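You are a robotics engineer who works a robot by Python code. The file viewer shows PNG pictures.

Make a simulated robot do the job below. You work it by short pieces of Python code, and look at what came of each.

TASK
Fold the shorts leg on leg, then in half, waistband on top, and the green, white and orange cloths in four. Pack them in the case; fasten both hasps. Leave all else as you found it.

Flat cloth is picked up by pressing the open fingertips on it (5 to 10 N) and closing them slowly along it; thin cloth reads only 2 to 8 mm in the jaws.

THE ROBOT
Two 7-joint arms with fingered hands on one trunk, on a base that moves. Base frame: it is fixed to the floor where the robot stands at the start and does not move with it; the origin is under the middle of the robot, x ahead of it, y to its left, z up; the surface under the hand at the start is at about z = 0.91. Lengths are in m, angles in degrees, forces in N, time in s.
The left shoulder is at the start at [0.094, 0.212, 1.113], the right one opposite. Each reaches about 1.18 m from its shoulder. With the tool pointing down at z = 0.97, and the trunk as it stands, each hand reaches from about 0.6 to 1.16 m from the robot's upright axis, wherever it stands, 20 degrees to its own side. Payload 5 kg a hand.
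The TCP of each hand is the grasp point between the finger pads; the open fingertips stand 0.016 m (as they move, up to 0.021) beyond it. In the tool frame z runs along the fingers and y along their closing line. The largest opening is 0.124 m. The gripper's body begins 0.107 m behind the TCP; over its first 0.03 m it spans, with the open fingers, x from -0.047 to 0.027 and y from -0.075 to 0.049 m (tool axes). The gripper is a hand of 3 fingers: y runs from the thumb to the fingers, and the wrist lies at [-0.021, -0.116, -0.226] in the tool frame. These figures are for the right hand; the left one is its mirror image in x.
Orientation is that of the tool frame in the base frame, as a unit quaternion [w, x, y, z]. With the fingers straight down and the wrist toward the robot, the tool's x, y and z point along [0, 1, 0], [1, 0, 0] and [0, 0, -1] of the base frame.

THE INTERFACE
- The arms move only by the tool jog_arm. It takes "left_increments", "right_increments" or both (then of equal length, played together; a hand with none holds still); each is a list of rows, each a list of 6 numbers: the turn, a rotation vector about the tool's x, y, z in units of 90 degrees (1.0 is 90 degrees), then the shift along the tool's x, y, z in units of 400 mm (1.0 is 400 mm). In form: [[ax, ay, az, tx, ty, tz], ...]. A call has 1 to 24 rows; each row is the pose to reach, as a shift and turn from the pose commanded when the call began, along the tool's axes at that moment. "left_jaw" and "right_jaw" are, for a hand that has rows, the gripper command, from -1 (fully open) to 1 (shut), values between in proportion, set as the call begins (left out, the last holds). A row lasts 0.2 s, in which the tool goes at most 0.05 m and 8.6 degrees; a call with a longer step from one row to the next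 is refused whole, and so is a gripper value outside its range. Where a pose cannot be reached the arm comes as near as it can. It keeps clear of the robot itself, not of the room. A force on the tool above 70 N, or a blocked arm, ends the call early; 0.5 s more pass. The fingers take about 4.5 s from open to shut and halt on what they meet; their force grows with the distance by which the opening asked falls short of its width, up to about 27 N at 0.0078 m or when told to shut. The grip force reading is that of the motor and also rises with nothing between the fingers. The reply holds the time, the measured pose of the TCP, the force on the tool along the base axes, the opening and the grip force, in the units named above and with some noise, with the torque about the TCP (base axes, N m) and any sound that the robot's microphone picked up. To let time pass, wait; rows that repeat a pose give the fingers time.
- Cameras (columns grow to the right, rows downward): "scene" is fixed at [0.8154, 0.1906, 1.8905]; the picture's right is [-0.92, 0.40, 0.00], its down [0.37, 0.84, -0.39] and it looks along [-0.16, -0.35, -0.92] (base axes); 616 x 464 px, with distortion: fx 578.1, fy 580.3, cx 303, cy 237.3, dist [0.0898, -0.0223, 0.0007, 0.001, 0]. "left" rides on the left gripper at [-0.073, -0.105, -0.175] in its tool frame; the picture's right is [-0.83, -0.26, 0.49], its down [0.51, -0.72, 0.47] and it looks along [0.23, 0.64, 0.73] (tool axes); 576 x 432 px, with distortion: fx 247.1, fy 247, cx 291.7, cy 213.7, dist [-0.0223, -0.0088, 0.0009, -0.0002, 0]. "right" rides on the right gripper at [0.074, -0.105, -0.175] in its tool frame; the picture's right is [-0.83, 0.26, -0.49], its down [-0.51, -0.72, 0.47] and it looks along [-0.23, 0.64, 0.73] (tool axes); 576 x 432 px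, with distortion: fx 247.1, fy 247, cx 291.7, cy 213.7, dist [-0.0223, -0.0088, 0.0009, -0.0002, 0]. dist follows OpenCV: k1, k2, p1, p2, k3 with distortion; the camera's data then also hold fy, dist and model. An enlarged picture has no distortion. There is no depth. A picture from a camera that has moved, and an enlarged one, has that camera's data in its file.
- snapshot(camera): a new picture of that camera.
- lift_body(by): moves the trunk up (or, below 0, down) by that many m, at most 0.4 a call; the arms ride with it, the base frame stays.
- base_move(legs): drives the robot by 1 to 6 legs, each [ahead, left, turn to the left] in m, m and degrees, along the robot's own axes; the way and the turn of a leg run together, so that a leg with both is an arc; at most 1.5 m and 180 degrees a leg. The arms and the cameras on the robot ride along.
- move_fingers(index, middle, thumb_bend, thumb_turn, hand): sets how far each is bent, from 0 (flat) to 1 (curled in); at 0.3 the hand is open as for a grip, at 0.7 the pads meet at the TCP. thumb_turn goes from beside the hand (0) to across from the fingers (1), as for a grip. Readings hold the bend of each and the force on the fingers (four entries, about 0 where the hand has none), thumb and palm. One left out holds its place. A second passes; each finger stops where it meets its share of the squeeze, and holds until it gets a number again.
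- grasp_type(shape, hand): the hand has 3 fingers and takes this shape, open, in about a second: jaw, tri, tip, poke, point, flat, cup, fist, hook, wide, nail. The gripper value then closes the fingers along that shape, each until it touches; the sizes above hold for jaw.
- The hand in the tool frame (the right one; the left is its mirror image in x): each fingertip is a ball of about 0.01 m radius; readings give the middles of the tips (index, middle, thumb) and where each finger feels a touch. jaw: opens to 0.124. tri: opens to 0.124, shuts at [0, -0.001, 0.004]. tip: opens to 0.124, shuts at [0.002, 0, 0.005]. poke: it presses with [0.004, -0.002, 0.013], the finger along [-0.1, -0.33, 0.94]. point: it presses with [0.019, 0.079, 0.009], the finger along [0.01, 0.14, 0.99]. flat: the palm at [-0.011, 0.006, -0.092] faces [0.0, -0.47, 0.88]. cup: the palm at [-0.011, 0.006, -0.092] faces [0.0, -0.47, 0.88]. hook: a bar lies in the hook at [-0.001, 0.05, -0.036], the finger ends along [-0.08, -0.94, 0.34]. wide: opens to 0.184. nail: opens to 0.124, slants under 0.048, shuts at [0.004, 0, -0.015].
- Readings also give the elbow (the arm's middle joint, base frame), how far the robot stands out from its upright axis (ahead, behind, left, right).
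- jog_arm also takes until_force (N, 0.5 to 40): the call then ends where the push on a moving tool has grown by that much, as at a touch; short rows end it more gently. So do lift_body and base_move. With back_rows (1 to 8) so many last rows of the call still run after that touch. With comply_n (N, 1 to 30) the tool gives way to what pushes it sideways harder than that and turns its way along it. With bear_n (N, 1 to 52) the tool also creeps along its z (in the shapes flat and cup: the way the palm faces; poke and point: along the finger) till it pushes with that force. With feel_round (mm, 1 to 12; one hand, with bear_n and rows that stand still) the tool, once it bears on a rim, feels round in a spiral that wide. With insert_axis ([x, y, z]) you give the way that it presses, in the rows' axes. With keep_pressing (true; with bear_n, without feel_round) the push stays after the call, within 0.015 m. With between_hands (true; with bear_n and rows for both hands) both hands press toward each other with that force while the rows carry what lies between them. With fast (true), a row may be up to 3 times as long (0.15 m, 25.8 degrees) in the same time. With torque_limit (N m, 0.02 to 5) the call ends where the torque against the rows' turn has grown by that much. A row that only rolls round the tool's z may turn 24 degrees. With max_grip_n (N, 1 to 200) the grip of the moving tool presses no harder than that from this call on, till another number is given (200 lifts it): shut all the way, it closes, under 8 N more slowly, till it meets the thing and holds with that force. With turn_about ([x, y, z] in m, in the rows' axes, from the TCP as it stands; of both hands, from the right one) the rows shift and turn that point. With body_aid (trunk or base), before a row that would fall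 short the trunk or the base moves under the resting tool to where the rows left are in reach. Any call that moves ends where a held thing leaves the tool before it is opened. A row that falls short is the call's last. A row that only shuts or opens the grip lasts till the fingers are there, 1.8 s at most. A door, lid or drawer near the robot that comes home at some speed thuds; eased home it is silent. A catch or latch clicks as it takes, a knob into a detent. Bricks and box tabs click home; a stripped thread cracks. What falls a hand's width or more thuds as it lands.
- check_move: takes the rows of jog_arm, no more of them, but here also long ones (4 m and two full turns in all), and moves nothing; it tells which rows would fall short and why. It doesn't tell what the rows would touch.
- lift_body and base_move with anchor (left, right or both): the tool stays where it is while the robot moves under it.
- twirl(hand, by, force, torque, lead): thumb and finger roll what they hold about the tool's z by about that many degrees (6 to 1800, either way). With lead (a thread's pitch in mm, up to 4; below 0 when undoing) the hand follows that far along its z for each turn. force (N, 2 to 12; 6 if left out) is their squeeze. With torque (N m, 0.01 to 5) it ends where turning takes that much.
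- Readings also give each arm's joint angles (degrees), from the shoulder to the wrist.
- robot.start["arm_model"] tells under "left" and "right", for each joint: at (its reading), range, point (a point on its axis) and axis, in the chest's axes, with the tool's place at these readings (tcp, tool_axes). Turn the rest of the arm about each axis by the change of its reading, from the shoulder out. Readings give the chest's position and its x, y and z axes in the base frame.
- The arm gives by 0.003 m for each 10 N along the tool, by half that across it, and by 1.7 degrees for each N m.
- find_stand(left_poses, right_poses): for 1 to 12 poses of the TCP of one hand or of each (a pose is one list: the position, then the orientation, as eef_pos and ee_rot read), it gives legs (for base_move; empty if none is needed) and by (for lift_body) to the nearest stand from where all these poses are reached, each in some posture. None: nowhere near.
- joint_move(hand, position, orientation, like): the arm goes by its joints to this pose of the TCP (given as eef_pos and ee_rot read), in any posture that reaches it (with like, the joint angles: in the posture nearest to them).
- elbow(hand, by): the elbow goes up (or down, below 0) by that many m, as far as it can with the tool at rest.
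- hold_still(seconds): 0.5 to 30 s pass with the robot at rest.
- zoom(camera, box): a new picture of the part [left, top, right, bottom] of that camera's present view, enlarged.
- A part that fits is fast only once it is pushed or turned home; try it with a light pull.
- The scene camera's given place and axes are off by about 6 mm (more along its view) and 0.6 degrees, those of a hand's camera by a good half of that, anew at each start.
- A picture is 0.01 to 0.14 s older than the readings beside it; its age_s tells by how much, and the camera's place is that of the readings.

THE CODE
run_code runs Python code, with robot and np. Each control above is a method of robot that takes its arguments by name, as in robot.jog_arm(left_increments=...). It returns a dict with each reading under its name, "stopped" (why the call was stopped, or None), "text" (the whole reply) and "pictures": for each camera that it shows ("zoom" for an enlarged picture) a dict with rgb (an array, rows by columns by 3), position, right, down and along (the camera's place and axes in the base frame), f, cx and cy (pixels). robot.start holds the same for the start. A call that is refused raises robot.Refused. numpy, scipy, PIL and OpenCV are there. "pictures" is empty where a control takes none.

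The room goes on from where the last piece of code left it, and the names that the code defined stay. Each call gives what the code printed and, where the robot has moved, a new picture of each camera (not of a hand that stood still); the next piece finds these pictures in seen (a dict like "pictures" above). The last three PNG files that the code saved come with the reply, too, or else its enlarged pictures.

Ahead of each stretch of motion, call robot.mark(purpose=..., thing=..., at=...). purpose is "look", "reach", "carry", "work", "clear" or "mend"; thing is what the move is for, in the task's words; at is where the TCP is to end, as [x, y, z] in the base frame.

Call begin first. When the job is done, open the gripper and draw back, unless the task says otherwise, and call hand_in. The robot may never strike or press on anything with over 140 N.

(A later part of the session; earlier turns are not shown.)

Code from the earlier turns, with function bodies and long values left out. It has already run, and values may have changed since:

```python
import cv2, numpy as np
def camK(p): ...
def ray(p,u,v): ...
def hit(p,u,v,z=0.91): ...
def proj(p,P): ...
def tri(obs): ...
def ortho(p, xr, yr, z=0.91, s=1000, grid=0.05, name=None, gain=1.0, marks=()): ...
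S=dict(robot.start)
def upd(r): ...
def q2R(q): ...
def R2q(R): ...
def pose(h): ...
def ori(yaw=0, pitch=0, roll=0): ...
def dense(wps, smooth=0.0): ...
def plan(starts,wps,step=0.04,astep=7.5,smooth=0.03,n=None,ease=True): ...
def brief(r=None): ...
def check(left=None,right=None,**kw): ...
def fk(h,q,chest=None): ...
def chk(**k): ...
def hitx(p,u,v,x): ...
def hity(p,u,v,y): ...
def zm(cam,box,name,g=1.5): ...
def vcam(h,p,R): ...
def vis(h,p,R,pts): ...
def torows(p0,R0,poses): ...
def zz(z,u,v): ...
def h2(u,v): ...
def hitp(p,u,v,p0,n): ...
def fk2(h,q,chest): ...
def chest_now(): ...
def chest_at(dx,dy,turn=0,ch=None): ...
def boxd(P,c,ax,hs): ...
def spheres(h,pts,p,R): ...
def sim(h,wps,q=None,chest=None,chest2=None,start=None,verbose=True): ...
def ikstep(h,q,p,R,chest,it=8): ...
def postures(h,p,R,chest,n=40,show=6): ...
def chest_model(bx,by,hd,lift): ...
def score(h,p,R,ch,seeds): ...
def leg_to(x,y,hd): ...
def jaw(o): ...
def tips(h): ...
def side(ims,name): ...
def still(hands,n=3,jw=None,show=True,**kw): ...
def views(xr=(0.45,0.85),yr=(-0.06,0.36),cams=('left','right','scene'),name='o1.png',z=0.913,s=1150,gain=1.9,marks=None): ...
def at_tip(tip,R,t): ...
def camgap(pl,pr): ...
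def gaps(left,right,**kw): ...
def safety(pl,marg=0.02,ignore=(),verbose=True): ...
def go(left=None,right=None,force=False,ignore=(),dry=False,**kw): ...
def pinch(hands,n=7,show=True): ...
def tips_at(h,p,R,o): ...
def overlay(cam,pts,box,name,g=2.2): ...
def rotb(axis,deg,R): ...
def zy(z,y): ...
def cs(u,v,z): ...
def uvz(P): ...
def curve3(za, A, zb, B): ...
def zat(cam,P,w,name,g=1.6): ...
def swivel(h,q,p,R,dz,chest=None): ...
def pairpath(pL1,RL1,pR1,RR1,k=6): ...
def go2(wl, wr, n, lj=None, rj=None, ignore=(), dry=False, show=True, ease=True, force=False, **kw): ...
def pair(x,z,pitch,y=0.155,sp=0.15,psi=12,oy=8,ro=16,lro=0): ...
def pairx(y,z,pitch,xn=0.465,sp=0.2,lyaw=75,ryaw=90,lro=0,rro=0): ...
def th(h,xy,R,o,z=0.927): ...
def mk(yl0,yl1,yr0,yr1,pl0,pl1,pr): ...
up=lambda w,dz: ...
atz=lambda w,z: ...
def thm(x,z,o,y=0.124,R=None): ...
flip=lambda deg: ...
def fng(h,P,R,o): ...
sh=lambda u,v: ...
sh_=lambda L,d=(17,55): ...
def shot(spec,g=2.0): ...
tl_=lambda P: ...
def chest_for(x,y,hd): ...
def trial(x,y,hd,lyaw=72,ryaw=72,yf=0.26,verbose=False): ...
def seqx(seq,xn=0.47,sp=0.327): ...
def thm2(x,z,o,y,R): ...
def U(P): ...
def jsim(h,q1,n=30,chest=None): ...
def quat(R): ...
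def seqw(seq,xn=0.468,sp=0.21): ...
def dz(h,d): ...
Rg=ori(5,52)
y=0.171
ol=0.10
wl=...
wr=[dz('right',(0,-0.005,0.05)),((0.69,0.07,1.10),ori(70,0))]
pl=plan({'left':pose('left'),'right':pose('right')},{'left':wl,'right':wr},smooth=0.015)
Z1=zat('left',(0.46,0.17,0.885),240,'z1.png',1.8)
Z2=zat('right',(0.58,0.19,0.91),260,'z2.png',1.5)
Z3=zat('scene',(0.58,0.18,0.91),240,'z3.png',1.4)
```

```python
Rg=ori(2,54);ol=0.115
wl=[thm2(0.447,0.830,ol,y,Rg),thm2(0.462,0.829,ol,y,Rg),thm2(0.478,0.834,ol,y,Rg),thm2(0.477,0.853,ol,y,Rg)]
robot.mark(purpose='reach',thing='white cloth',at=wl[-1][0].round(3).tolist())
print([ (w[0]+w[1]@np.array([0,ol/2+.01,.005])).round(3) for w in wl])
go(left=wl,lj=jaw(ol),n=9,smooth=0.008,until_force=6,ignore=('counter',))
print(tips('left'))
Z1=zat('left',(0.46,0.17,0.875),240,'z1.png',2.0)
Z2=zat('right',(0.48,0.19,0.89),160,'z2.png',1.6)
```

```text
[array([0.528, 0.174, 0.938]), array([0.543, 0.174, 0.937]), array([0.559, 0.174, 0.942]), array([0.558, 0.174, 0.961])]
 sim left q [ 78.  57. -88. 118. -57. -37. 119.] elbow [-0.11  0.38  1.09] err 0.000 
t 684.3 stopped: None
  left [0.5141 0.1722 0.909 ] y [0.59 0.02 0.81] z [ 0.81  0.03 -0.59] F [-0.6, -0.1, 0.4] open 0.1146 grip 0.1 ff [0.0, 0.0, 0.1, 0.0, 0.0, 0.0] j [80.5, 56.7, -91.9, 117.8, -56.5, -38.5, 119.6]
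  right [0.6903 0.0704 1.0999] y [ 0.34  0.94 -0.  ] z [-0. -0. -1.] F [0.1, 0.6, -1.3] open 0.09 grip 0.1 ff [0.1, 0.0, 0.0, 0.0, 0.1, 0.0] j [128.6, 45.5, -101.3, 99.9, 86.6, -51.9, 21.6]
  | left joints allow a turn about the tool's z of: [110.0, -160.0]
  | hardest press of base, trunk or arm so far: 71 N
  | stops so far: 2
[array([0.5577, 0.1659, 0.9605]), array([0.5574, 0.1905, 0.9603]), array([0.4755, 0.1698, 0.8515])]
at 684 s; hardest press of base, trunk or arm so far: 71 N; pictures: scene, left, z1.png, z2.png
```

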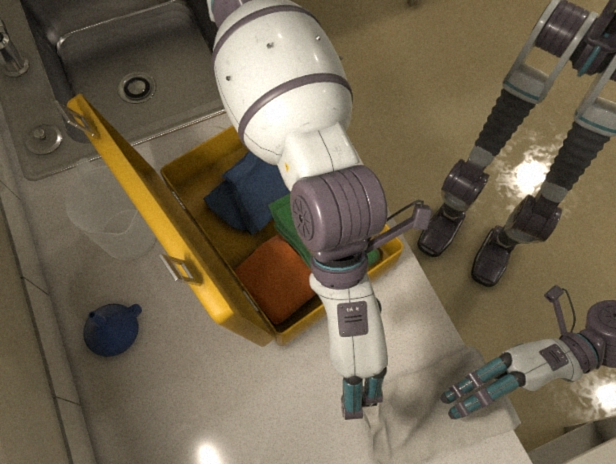

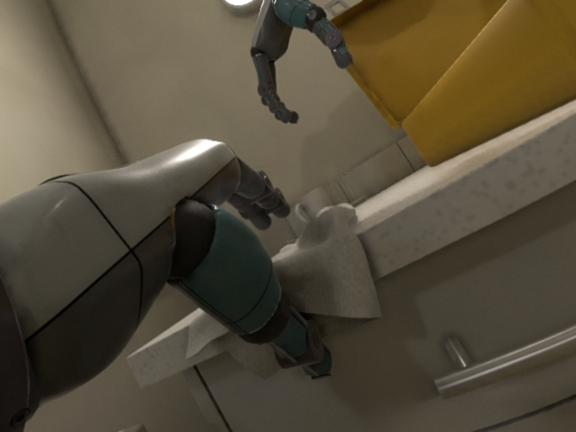

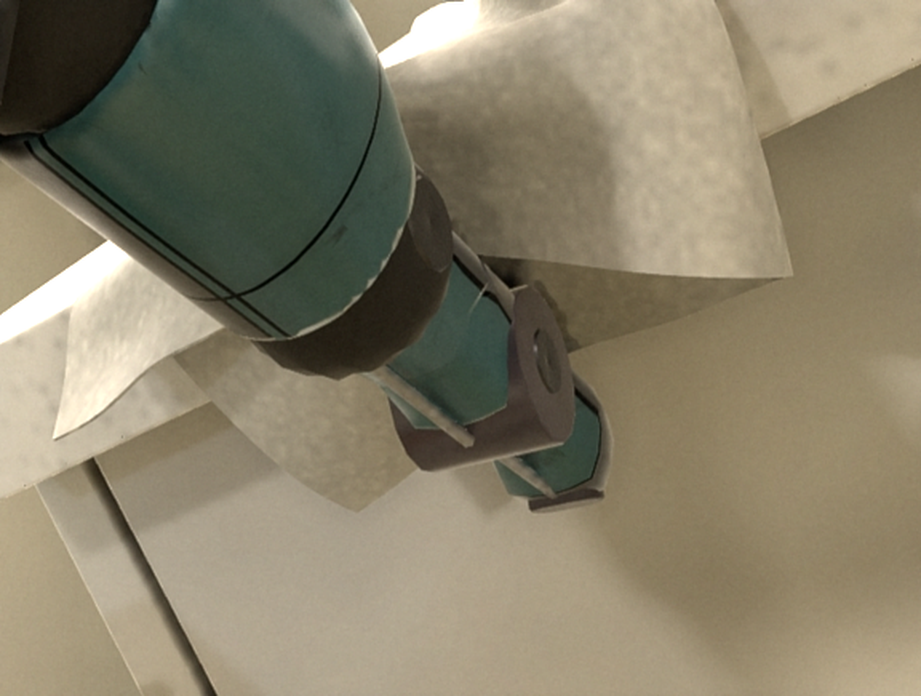

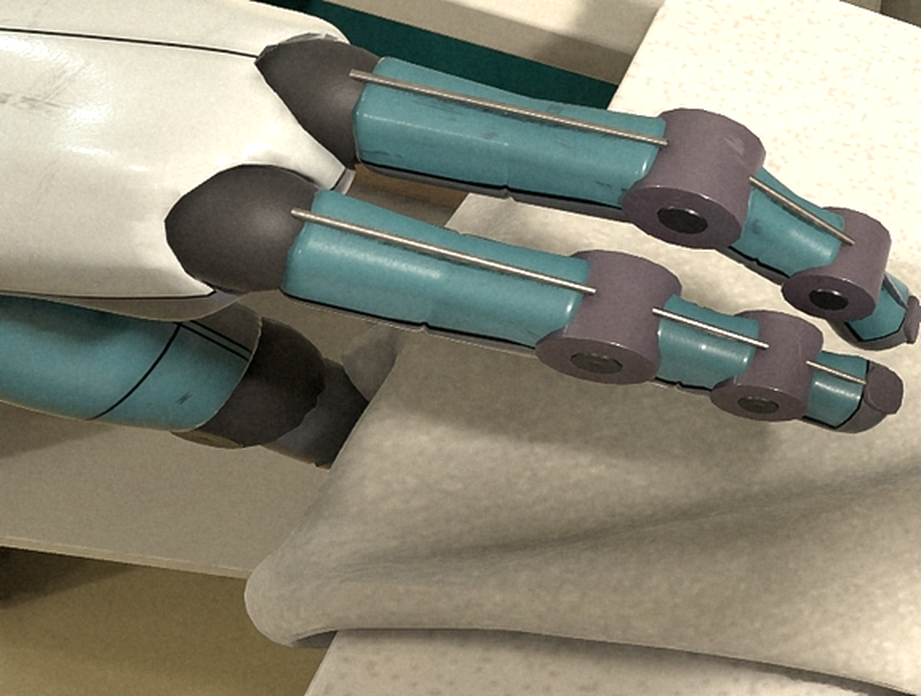

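```python
for n,(u,v) in [('low corner',(360,512)),('top corner',(55,437)),('low hem up',(175,355)),('foldend',(790,275)),('top at edge',(72,305))]:
    print(n,[hitx(*zz(Z1,u,v),x).round(3) for x in (0.44,0.45,0.46,0.472)])
print(tri([zz(Z1,55,437),zz(Z3,835,576)]))
```

```text
low corner [array([0.44 , 0.189, 0.865]), array([0.45 , 0.197, 0.86 ]), array([0.46 , 0.205, 0.855]), array([0.472, 0.214, 0.849])]
top corner [array([0.44 , 0.236, 0.896]), array([0.45 , 0.248, 0.893]), array([0.46 , 0.259, 0.89 ]), array([0.472, 0.273, 0.887])]
low hem up [array([0.44 , 0.206, 0.899]), array([0.45 , 0.215, 0.897]), array([0.46 , 0.224, 0.894]), array([0.472, 0.235, 0.891])]
foldend [array([0.44 , 0.112, 0.873]), array([0.45 , 0.114, 0.868]), array([0.46 , 0.116, 0.864]), array([0.472, 0.118, 0.858])]
top at edge [array([0.44 , 0.22 , 0.914]), array([0.45 , 0.23 , 0.913]), array([0.46 , 0.24 , 0.912]), array([0.472, 0.253, 0.91 ])]
(array([0.4573, 0.2511, 0.8908]), [0.0034032525934886326, 0.0034032525934885264])
at 684 s; hardest press of base, trunk or arm so far: 71 N; pictures: none, as the robot has not moved
```

```python
N=16
tp=np.array([(0.4755,0.8515),(0.470,0.857),(0.461,0.864),(0.455,0.873),(0.453,0.883),(0.453,0.892),(0.453,0.897)])
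kk=np.array([0,1,2,3,5,8,16])
P=[]
for k in range(1,N+1):
    x=np.interp(k,kk,tp[:,0]);z=np.interp(k,kk,tp[:,1]);ok=max(0.03,0.1146-0.0055*k)
    P.append(thm2(x,z,ok,y,ori(2,54-4*k/N)))
robot.mark(purpose='reach',thing='white cloth',at=P[-1][0].round(3).tolist())
r=upd(robot.jog_arm(left_increments=torows(*pose('left'),P),left_jaw=jaw(0.03),until_force=8));brief(r)
print(tips('left'))
Z1=zat('left',(0.46,0.17,0.905),240,'z1.png',2.0)
Z2=zat('right',(0.48,0.19,0.90),160,'z2.png',1.6)
```

```text
t 688.4 stopped: None
  left [0.4662 0.1713 0.9182] y [0.64 0.02 0.77] z [ 0.77  0.02 -0.64] F [-0.5, 0.0, 0.4] open 0.0318 grip 0.2 ff [0.0, 0.0, 0.0, 0.1, 0.1, 0.0] j [81.6, 62.7, -93.4, 124.3, -52.0, -37.4, 115.9]
  right [0.6903 0.0704 1.0999] y [ 0.34  0.94 -0.  ] z [-0. -0. -1.] F [0.1, 0.2, -0.9] open 0.09 grip 0.0 ff [0.0, 0.0, 0.0, 0.0, 0.0, 0.0] j [128.7, 45.5, -101.3, 99.9, 86.6, -52.0, 21.6]
  | left joints allow a turn about the tool's z of: [40.0, -150.0]
  | hardest press of base, trunk or arm so far: 71 N
  | stops so far: 2
[array([0.4864, 0.1637, 0.9335]), array([0.4841, 0.1874, 0.9341]), array([0.4517, 0.1711, 0.8955])]
at 689 s; hardest press of base, trunk or arm so far: 71 N; pictures: scene, left, z1.png, z2.png
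```

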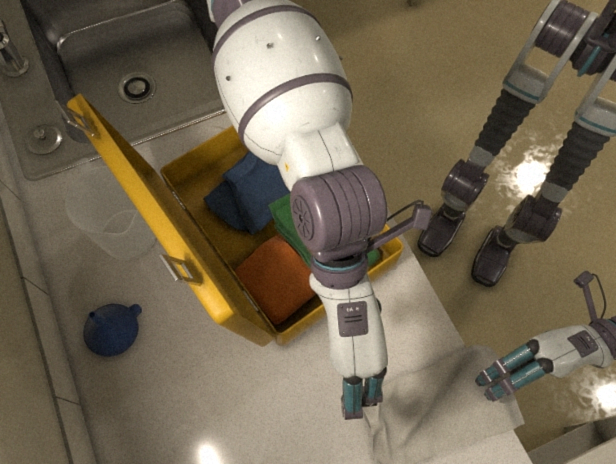

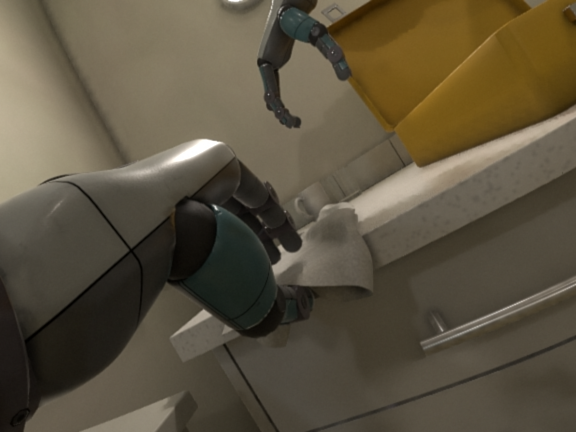

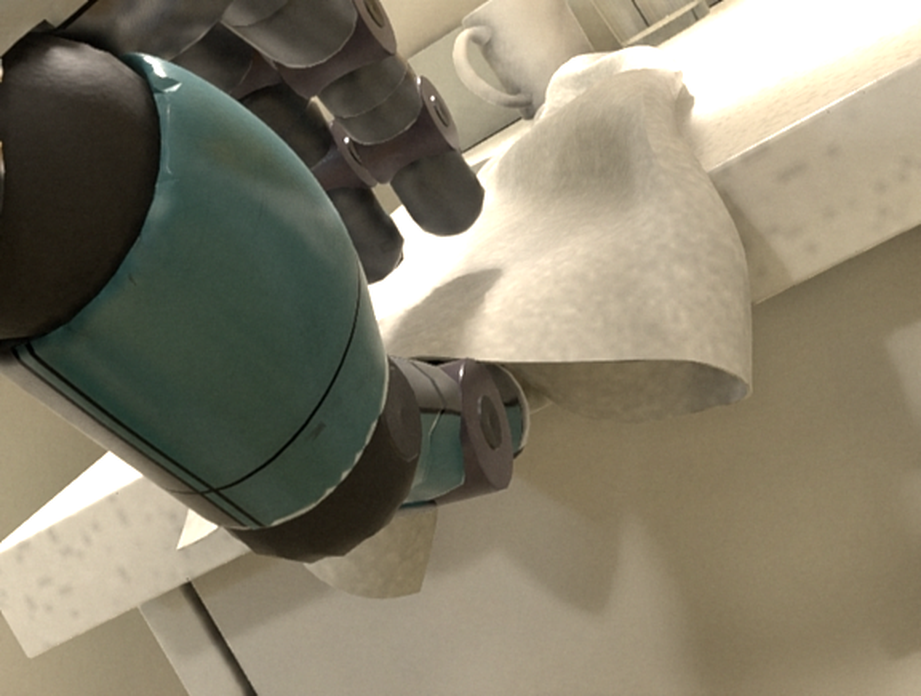

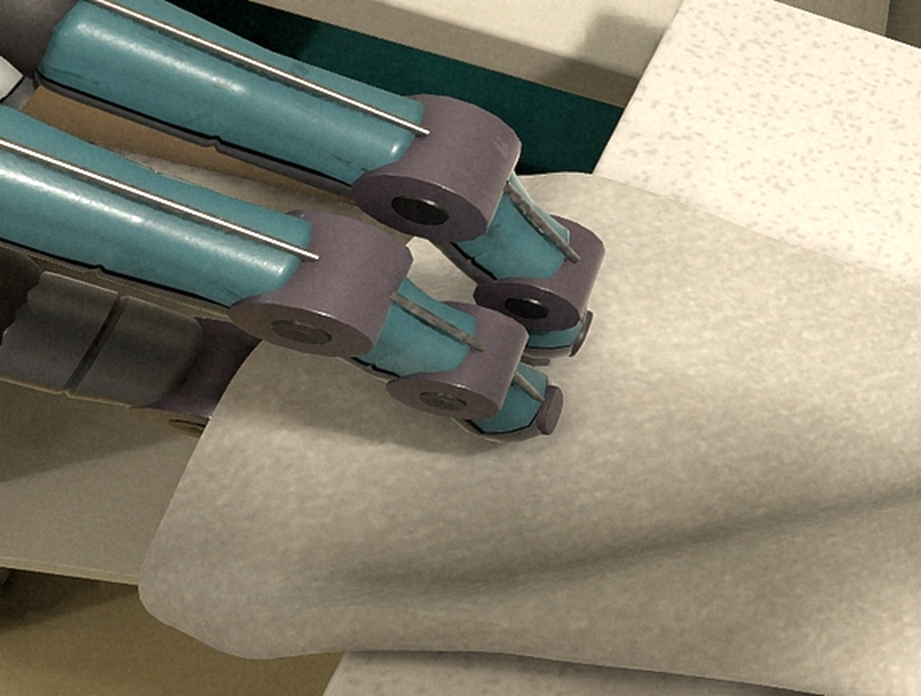

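```python
t=tips('left')[2]
Z1=zat('left',t+np.array((0.005,-0.01,-0.005)),100,'z1.png',2.6)
Z2=zat('right',t+np.array((-0.015,-0.0,0.005)),96,'z2.png',2.0)
Z3=zat('scene',t,110,'z3.png',1.6)
```

```text
at 689 s; hardest press of base, trunk or arm so far: 71 N; pictures: z1.png, z2.png, z3.png
```

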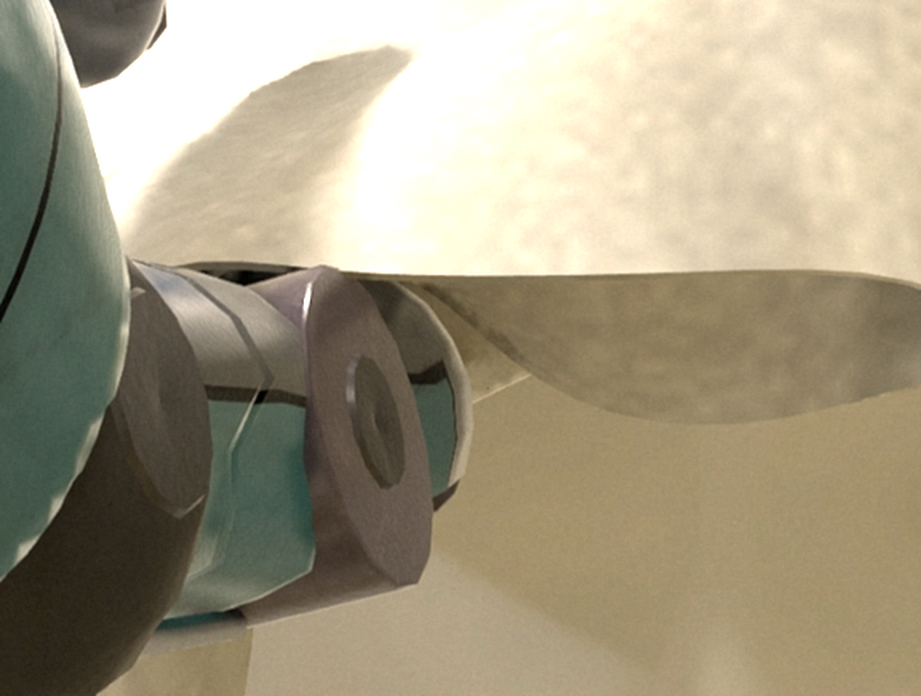

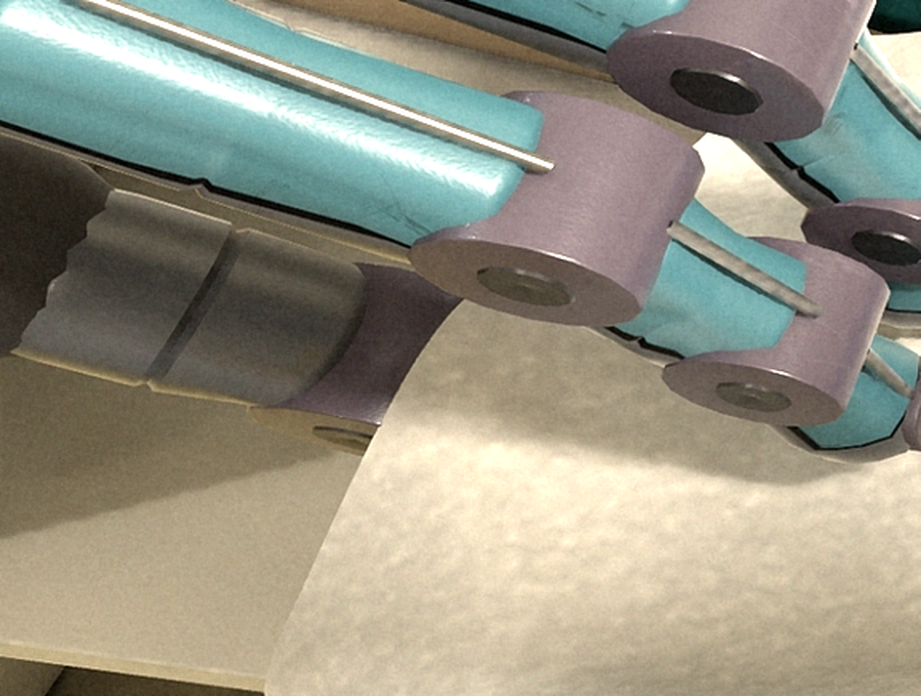

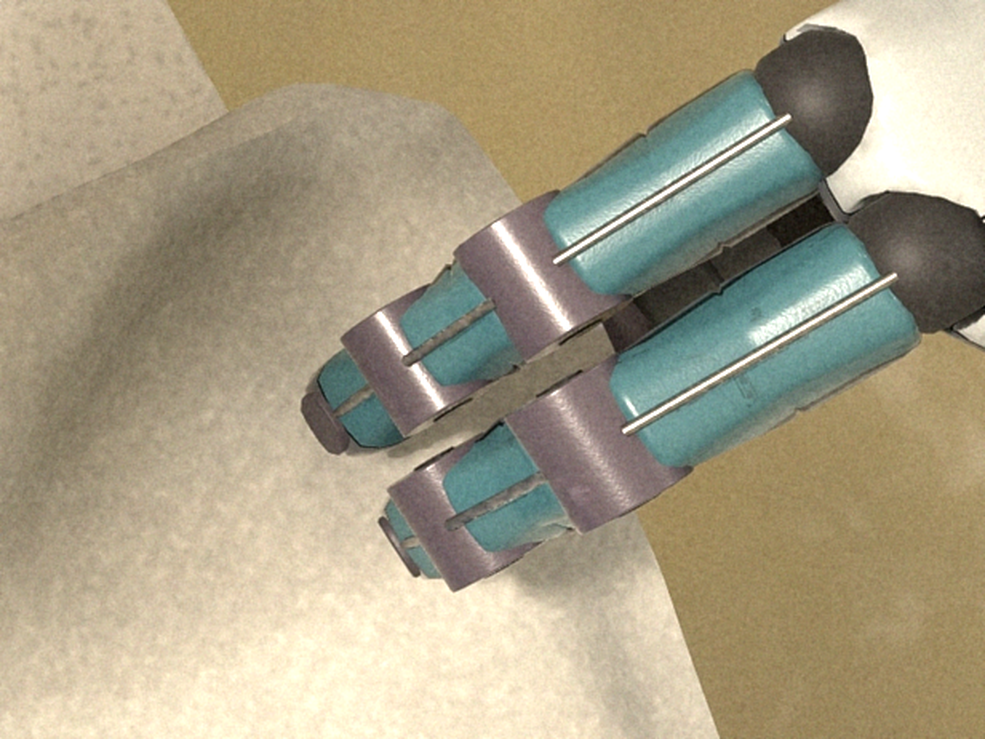

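```python
Rg=ori(2,50)
robot.mark(purpose='reach',thing='white cloth',at=[0.459,y,0.922])
go(left=[((0.4595,y,0.917),Rg),((0.459,y,0.923),Rg)],lj=1,n=8,ease=False,ignore=('counter',))
if S['left_finger_force']<20: still(['left'],n=3)
Z1=zat('left',(0.46,0.17,0.905),200,'z1.png',2.0)
Z2=zat('right',(0.50,0.19,0.90),200,'z2.png',1.6)
```

```text
sim left q [ 79.  64. -90. 126. -50. -37. 114.] elbow [-0.16  0.38  1.12] err 0.000 
t 690.6 stopped: None
  left [0.4588 0.1716 0.9232] y [0.64 0.02 0.76] z [ 0.76  0.02 -0.64] F [-0.5, 0.1, 1.0] open 0.0 grip 24.2 ff [0.0, 0.0, 0.0, 0.0, 0.0, 0.1] j [82.7, 63.6, -94.5, 125.4, -50.9, -37.5, 115.6]
  right [0.6903 0.0704 1.0999] y [ 0.34  0.94 -0.  ] z [-0. -0. -1.] F [0.3, 0.4, -0.6] open 0.09 grip 0.0 ff [0.0, 0.1, 0.0, 0.0, 0.0, 0.0] j [128.6, 45.5, -101.3, 99.8, 86.5, -51.9, 21.7]
  | left joints allow a turn about the tool's z of: [40.0, -140.0]
  | hardest press of base, trunk or arm so far: 71 N
  | stops so far: 2
at 691 s; hardest press of base, trunk or arm so far: 71 N; pictures: scene, left, z1.png, z2.png
```

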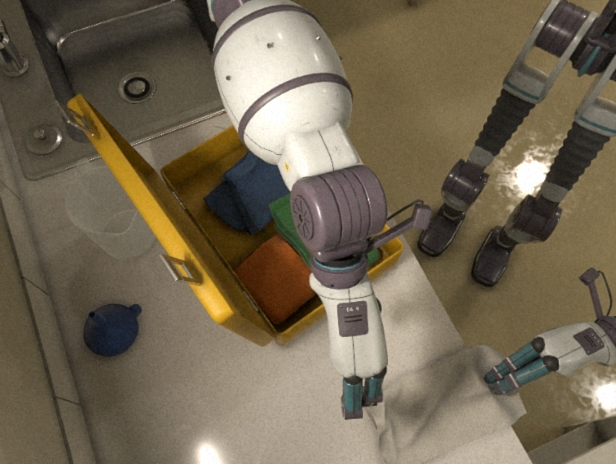

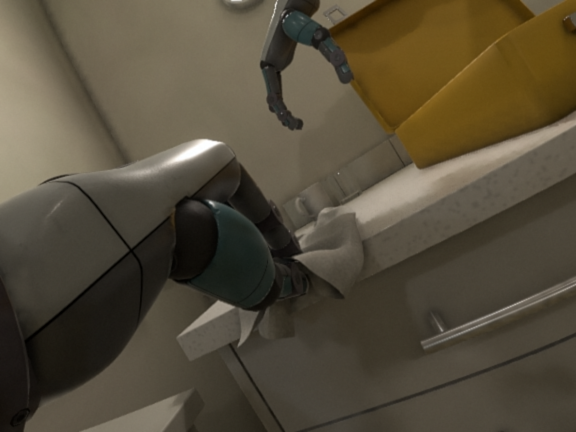

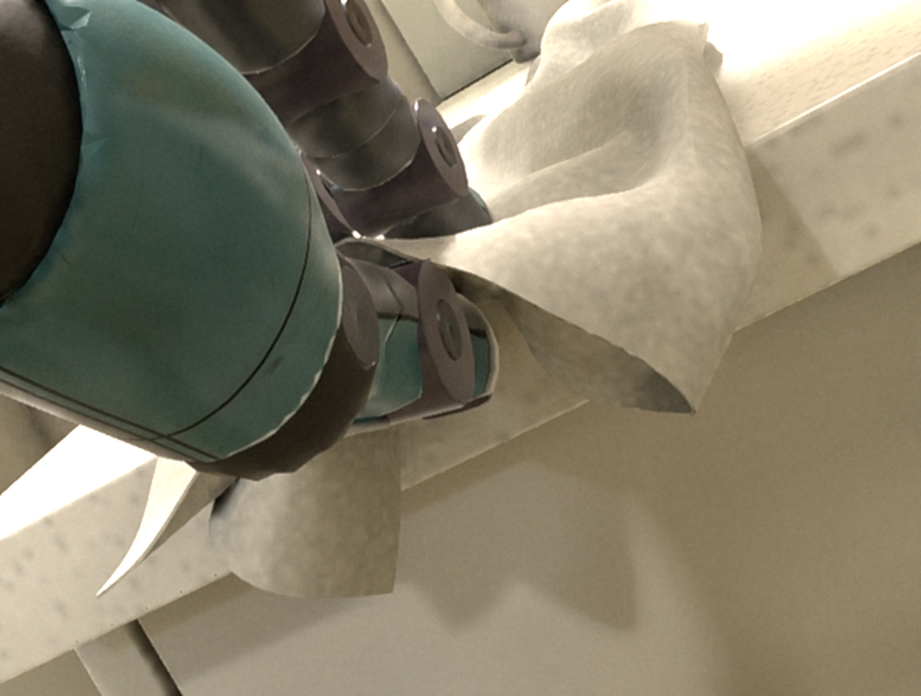

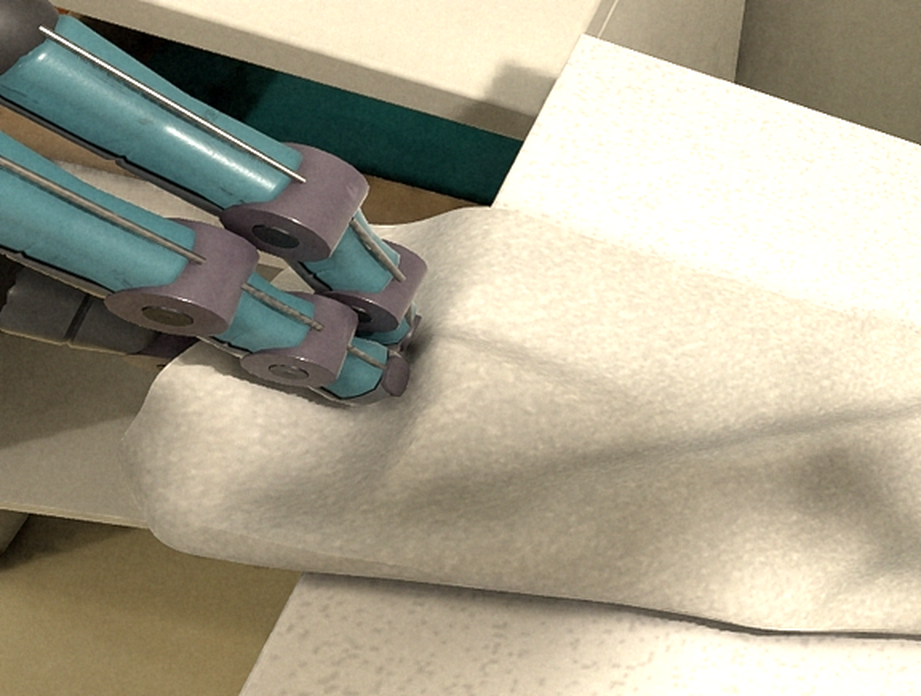

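```python
wl=[((0.470,y,0.962),ori(2,40)),((0.503,y-0.002,0.995),ori(1,22)),((0.545,y-0.004,1.003),ori(0,5))]
wl2=[((0.60,y-0.006,0.988),ori(0,-13)),((0.63,y-0.008,0.962),ori(0,-24)),((0.648,y-0.008,0.947),ori(0,-28))]
pl=plan({'left':pose('left')},{'left':wl+wl2})
print([round(camgap(a,pose('right')),3) for a in pl['left']])
print(go(left=wl+wl2,dry=True,ignore=('counter',)))
```

```text
[0.245, 0.22, 0.196, 0.173, 0.149, 0.125, 0.101, 0.079, 0.063, 0.053, 0.034, 0.014]
 sim left q [ 124.   16. -115.   72.  103.  -63.   18.] elbow [0.24 0.28 1.33] err 0.000 
True
at 691 s; hardest press of base, trunk or arm so far: 71 N; pictures: none, as the robot has not moved
```

```python
wr=[((0.675,-0.01,1.13),ori(70,10))]
print(min(camgap(a,wr[0]) for a in pl['left']))
robot.mark(purpose='work',thing='white cloth',at=[0.545,round(y-0.004,3),1.003])
go(left=wl,right=wr,step=0.025,astep=6,ignore=('counter',))
Z1=zat('left',(0.55,0.17,0.96),260,'z1.png',1.7)
Z2=zat('right',(0.58,0.18,0.94),220,'z2.png',1.5)
Z3=zat('scene',(0.58,0.18,0.93),220,'z3.png',1.4)
```

```text
0.053285577108769716
 sim left q [ 132.   43. -118.  114.   61.  -39.   54.] elbow [0.04 0.38 1.36] err 0.000 
 sim right q [126.  60. -95. 114.  79. -48.  24.] elbow [ 0.59 -0.6   1.31] err 0.000 
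t 694.1 stopped: None
  left [0.5462 0.1663 1.0039] y [ 1.   -0.    0.09] z [ 0.09  0.   -1.  ] F [-0.5, 0.1, -0.1] open 0.0 grip 26.8 ff [0.1, 0.1, 0.0, 0.1, 0.0, 0.0] j [136.4, 41.1, -122.9, 113.8, 59.9, -35.8, 57.4]
  right [ 0.6758 -0.0106  1.1296] y [0.34 0.92 0.17] z [ 0.06  0.16 -0.98] F [-0.1, 0.7, -0.7] open 0.09 grip 0.1 ff [0.0, 0.1, 0.0, 0.0, 0.0, 0.0] j [130.5, 59.9, -100.5, 113.9, 80.0, -45.5, 25.1]
  | left joints allow a turn about the tool's z of: [10.0, -130.0]
  | right joints allow a turn about the tool's z of: [150.0, -190.0]
  | hardest press of base, trunk or arm so far: 71 N
  | stops so far: 2
at 694 s; hardest press of base, trunk or arm so far: 71 N; pictures: scene, right, left, z1.png, z2.png, z3.png
```

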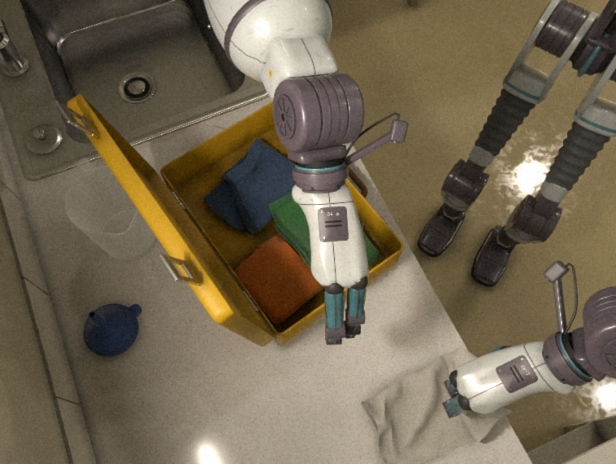

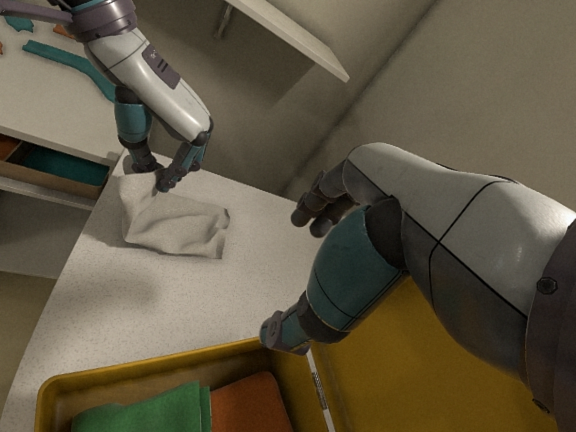

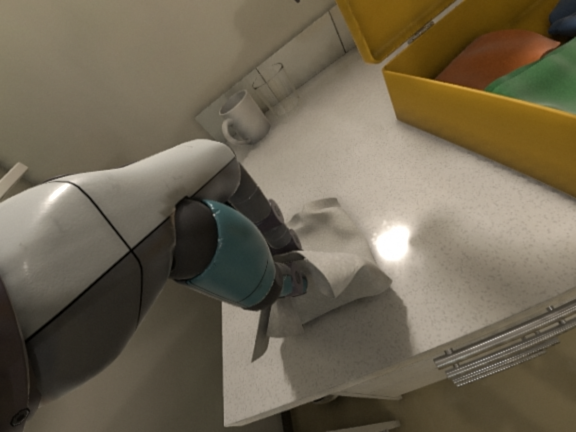

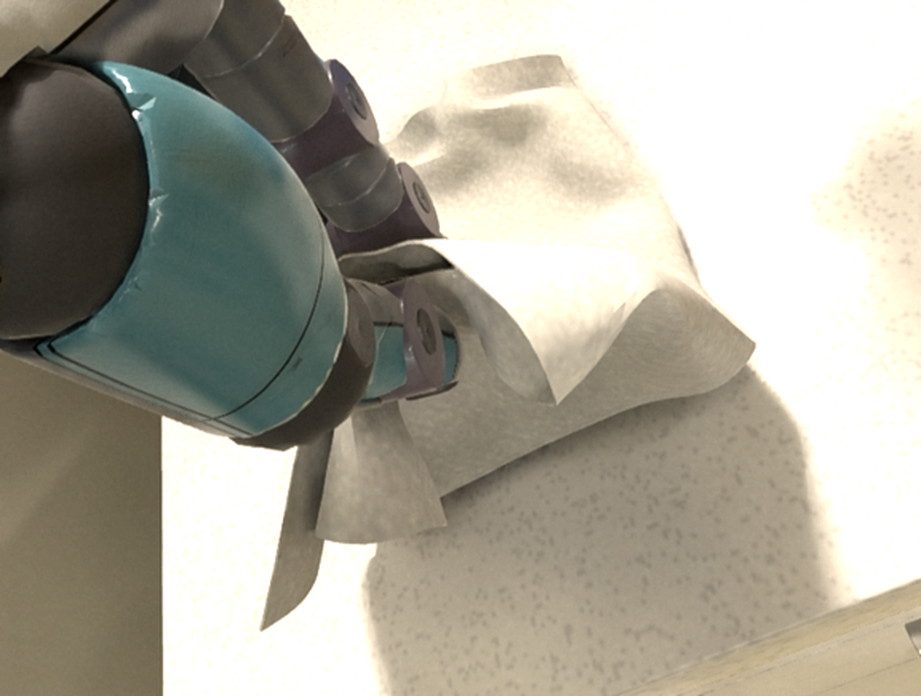

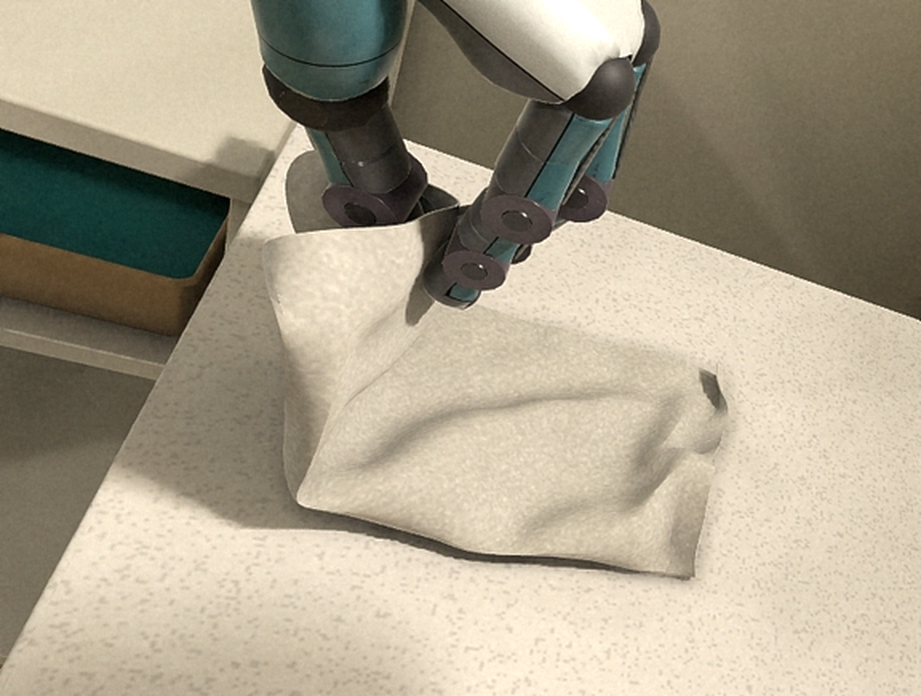

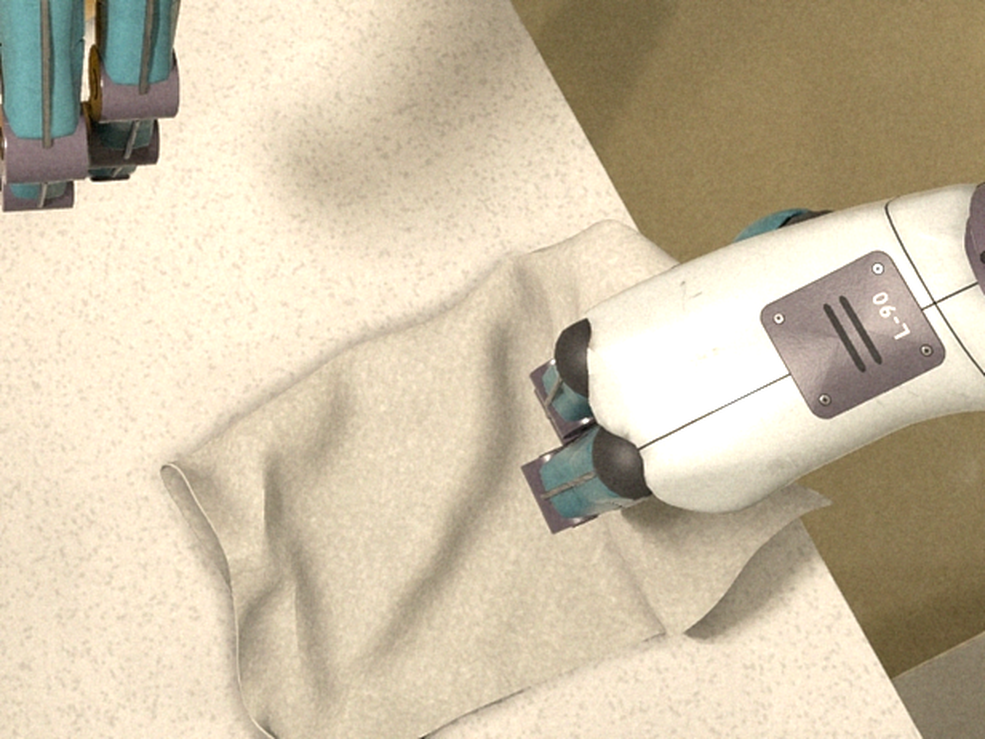

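```python
for n,(u,v),z in [('far fold',(693,577),0.913),('far corner',(715,370),0.92),('fold2',(302,505),0.915),('fold2 hem',(470,308),0.913)]:
    print('R',n,hit(*zz(Z2,u,v),z).round(3))
for n,(u,v),z in [('far fold',(165,470),0.913),('far',(238,620),0.915),('fold2',(515,258),0.915),('fold2 hem',(665,635),0.913)]:
    print('S',n,hit(*zz(Z3,u,v),z).round(3))
for n,(u,v),z in [('far fold',(562,57),0.915),('fold2',(750,352),0.915),('fold2b',(445,497),0.912)]:
    print('L',n,hit(*zz(Z1,u,v),z).round(3))
for pit in (-35,-45,-55):
    w=[((0.595,y-0.006,0.99),ori(0,pit*0.55)),((0.625,y-0.008,0.968),ori(0,pit*0.9)),((0.643,y-0.008,0.952),ori(0,pit))]
    print(pit,go(left=w,dry=True,ignore=('counter',)),camgap(w[-1],pose('right')))
```

```text
R far fold [0.683 0.112 0.913]
R far corner [0.685 0.224 0.92 ]
R fold2 [0.539 0.112 0.915]
R fold2 hem [0.574 0.227 0.913]
S far fold [0.679 0.12  0.913]
S far [0.678 0.177 0.915]
S fold2 [0.527 0.104 0.915]
S fold2 hem [0.543 0.242 0.913]
L far fold [0.672 0.109 0.915]
L fold2 [0.531 0.102 0.915]
L fold2b [0.533 0.209 0.912]
 sim left q [ 124.   13. -116.   66.  108.  -71.   14.] elbow [0.26 0.26 1.32] err 0.000 
-35 True 0.04434703994536962
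 sim left q [ 121.    7. -116.   54.  112.  -82.    9.] elbow [0.29 0.22 1.3 ] err 0.000 
-45 True 0.044974116780819196
 sim left q [ 117.   -1. -116.   38.  113.  -94.    2.] elbow [0.33 0.17 1.27] err 0.000 
-55 True 0.060052408355490076
at 694 s; hardest press of base, trunk or arm so far: 71 N; pictures: none, as the robot has not moved
```

```python
pit=-43
w=[((0.592,y-0.005,0.988),ori(0,pit*0.55)),((0.622,y-0.006,0.966),ori(0,pit*0.9)),((0.636,y-0.006,0.951),ori(0,pit))]
robot.mark(purpose='work',thing='white cloth',at=list(w[-1][0]))
go(left=w,step=0.025,astep=7,ignore=('counter',))
Z1=zat('left',(0.61,0.17,0.93),280,'z1.png',1.5)
Z2=zat('right',(0.61,0.18,0.93),200,'z2.png',1.7)
Z3=zat('scene',(0.60,0.18,0.93),220,'z3.png',1.4)
```

```text
sim left q [ 122.    9. -115.   58.  110.  -80.   11.] elbow [0.28 0.23 1.31] err 0.000 
t 697.2 stopped: None
  left [0.6353 0.1652 0.949 ] y [ 0.73  0.   -0.68] z [-0.68 -0.   -0.73] F [-0.4, 0.5, -0.4] open 0.0 grip 26.8 ff [0.1, 0.0, 0.1, 0.0, 0.0, 0.0] j [123.9, 8.2, -119.2, 58.4, 114.1, -77.7, 10.1]
  right [ 0.6751 -0.0104  1.1297] y [0.34 0.92 0.17] z [ 0.06  0.16 -0.99] F [0.1, 0.4, -0.2] open 0.09 grip 0.1 ff [0.1, 0.0, 0.0, 0.1, 0.0, 0.1] j [130.7, 59.9, -100.4, 114.0, 80.1, -45.6, 25.2]
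  | left joints allow a turn about the tool's z of: [50.0, -40.0]
  | hardest press of base, trunk or arm so far: 71 N
  | stops so far: 2
at 697 s; hardest press of base, trunk or arm so far: 71 N; pictures: scene, left, z1.png, z2.png, z3.png
```

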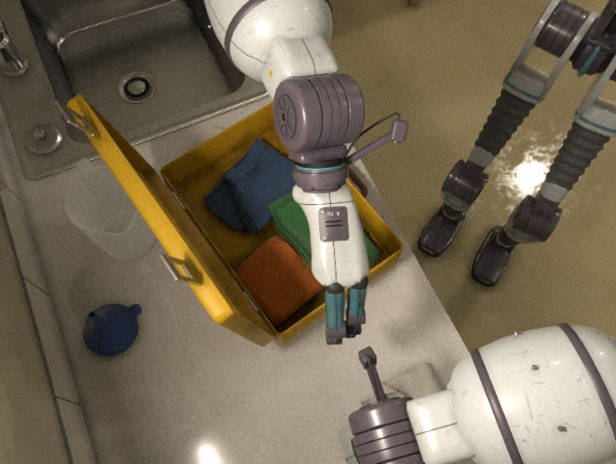

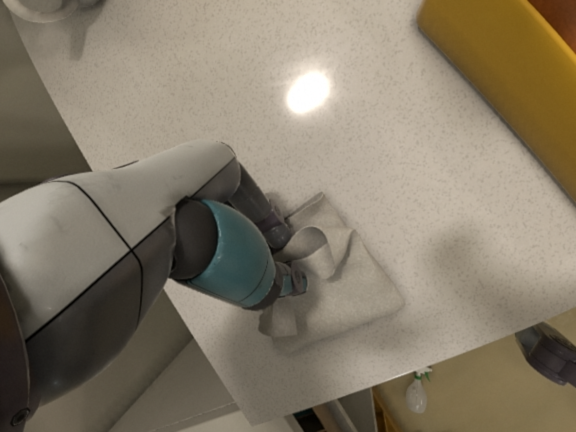

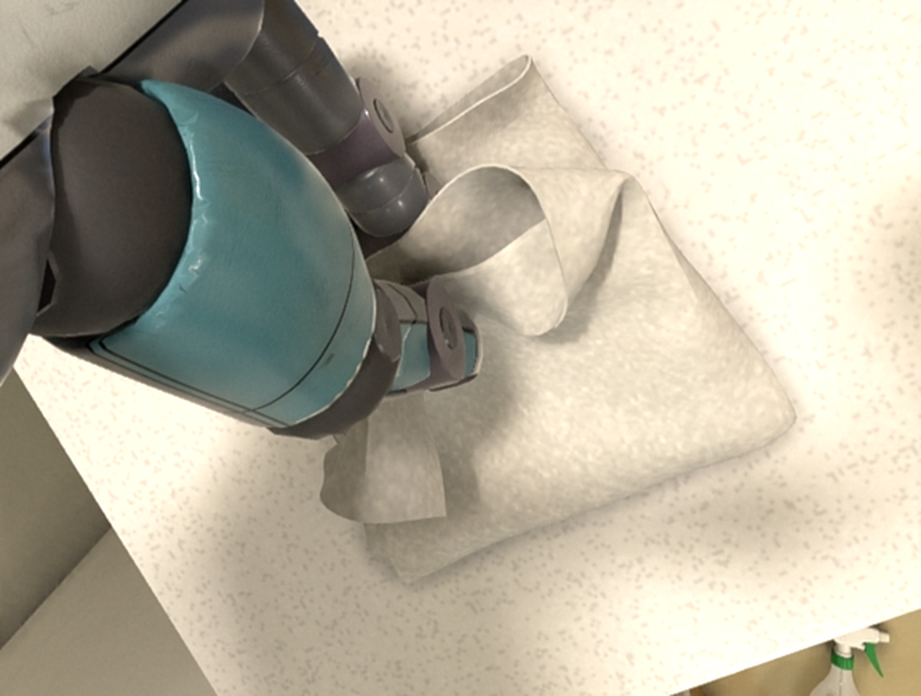

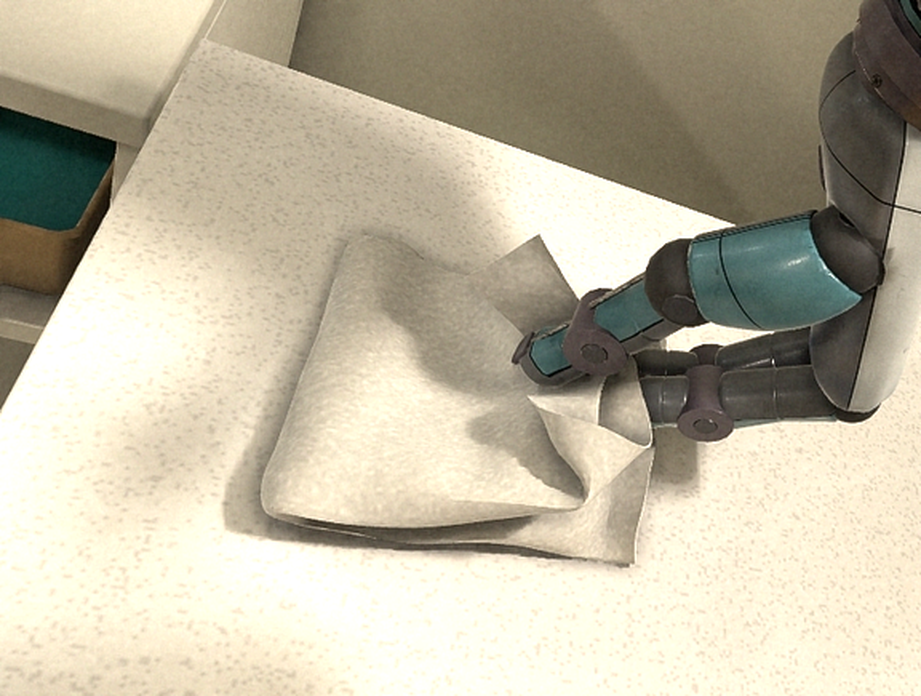

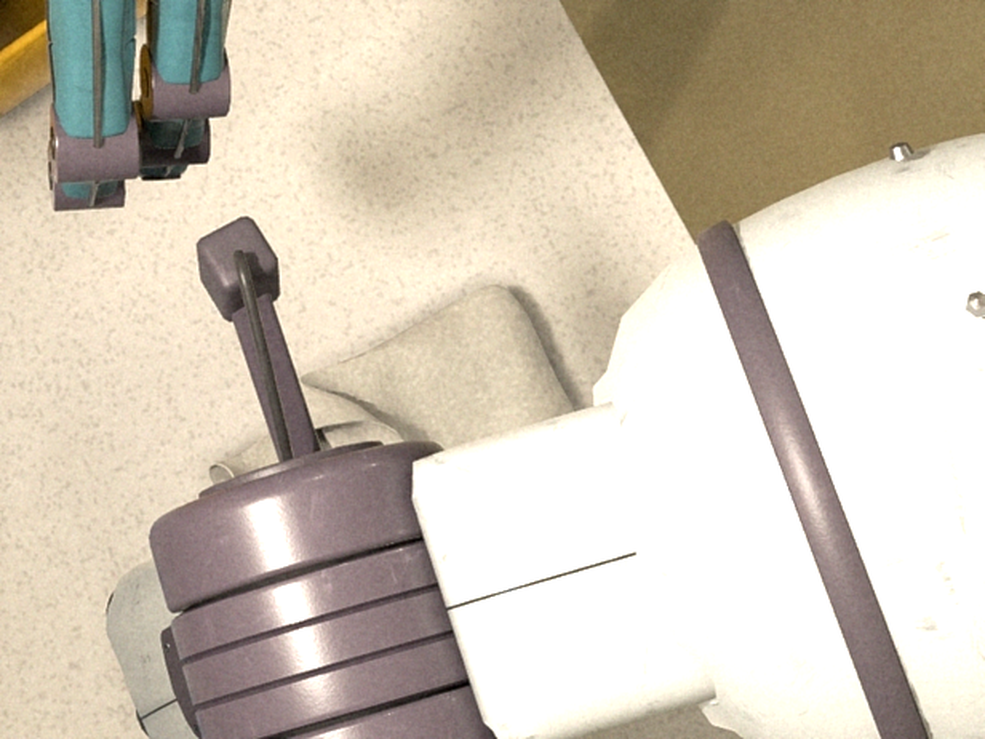

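```python
w=[((0.638,y-0.006,0.953),ori(0,-40))]
robot.mark(purpose='clear',thing='white cloth',at=list(w[-1][0]))
go(left=w,lj=jaw(0.032),n=7,ease=False,ignore=('counter',))
print(tips('left'))
Z1=zat('left',(0.61,0.17,0.93),280,'z1.png',1.4)
Z2=zat('right',(0.61,0.18,0.93),200,'z2.png',1.7)
```

```text
sim left q [ 122.   11. -113.   62.  107.  -78.   13.] elbow [0.27 0.25 1.31] err 0.000 
t 699.3 stopped: None
  left [0.6373 0.1655 0.9542] y [ 0.76 -0.   -0.65] z [-0.65  0.   -0.76] F [-0.5, 0.6, -0.5] open 0.0336 grip 0.0 ff [0.0, 0.1, 0.1, 0.0, 0.1, 0.0] j [124.8, 9.9, -118.5, 61.5, 112.9, -74.9, 11.1]
  right [ 0.6753 -0.0104  1.1297] y [0.34 0.92 0.17] z [ 0.06  0.16 -0.98] F [0.8, 0.5, -0.9] open 0.09 grip 0.0 ff [0.0, 0.0, 0.1, 0.0, 0.0, 0.1] j [130.7, 59.9, -100.4, 114.0, 80.1, -45.6, 25.1]
  | left joints allow a turn about the tool's z of: [60.0, -40.0]
  | hardest press of base, trunk or arm so far: 71 N
  | stops so far: 2
[array([0.6535, 0.1573, 0.9339]), array([0.6533, 0.1815, 0.9334]), array([0.615 , 0.1659, 0.969 ])]
at 699 s; hardest press of base, trunk or arm so far: 71 N; pictures: scene, left, z1.png, z2.png
```

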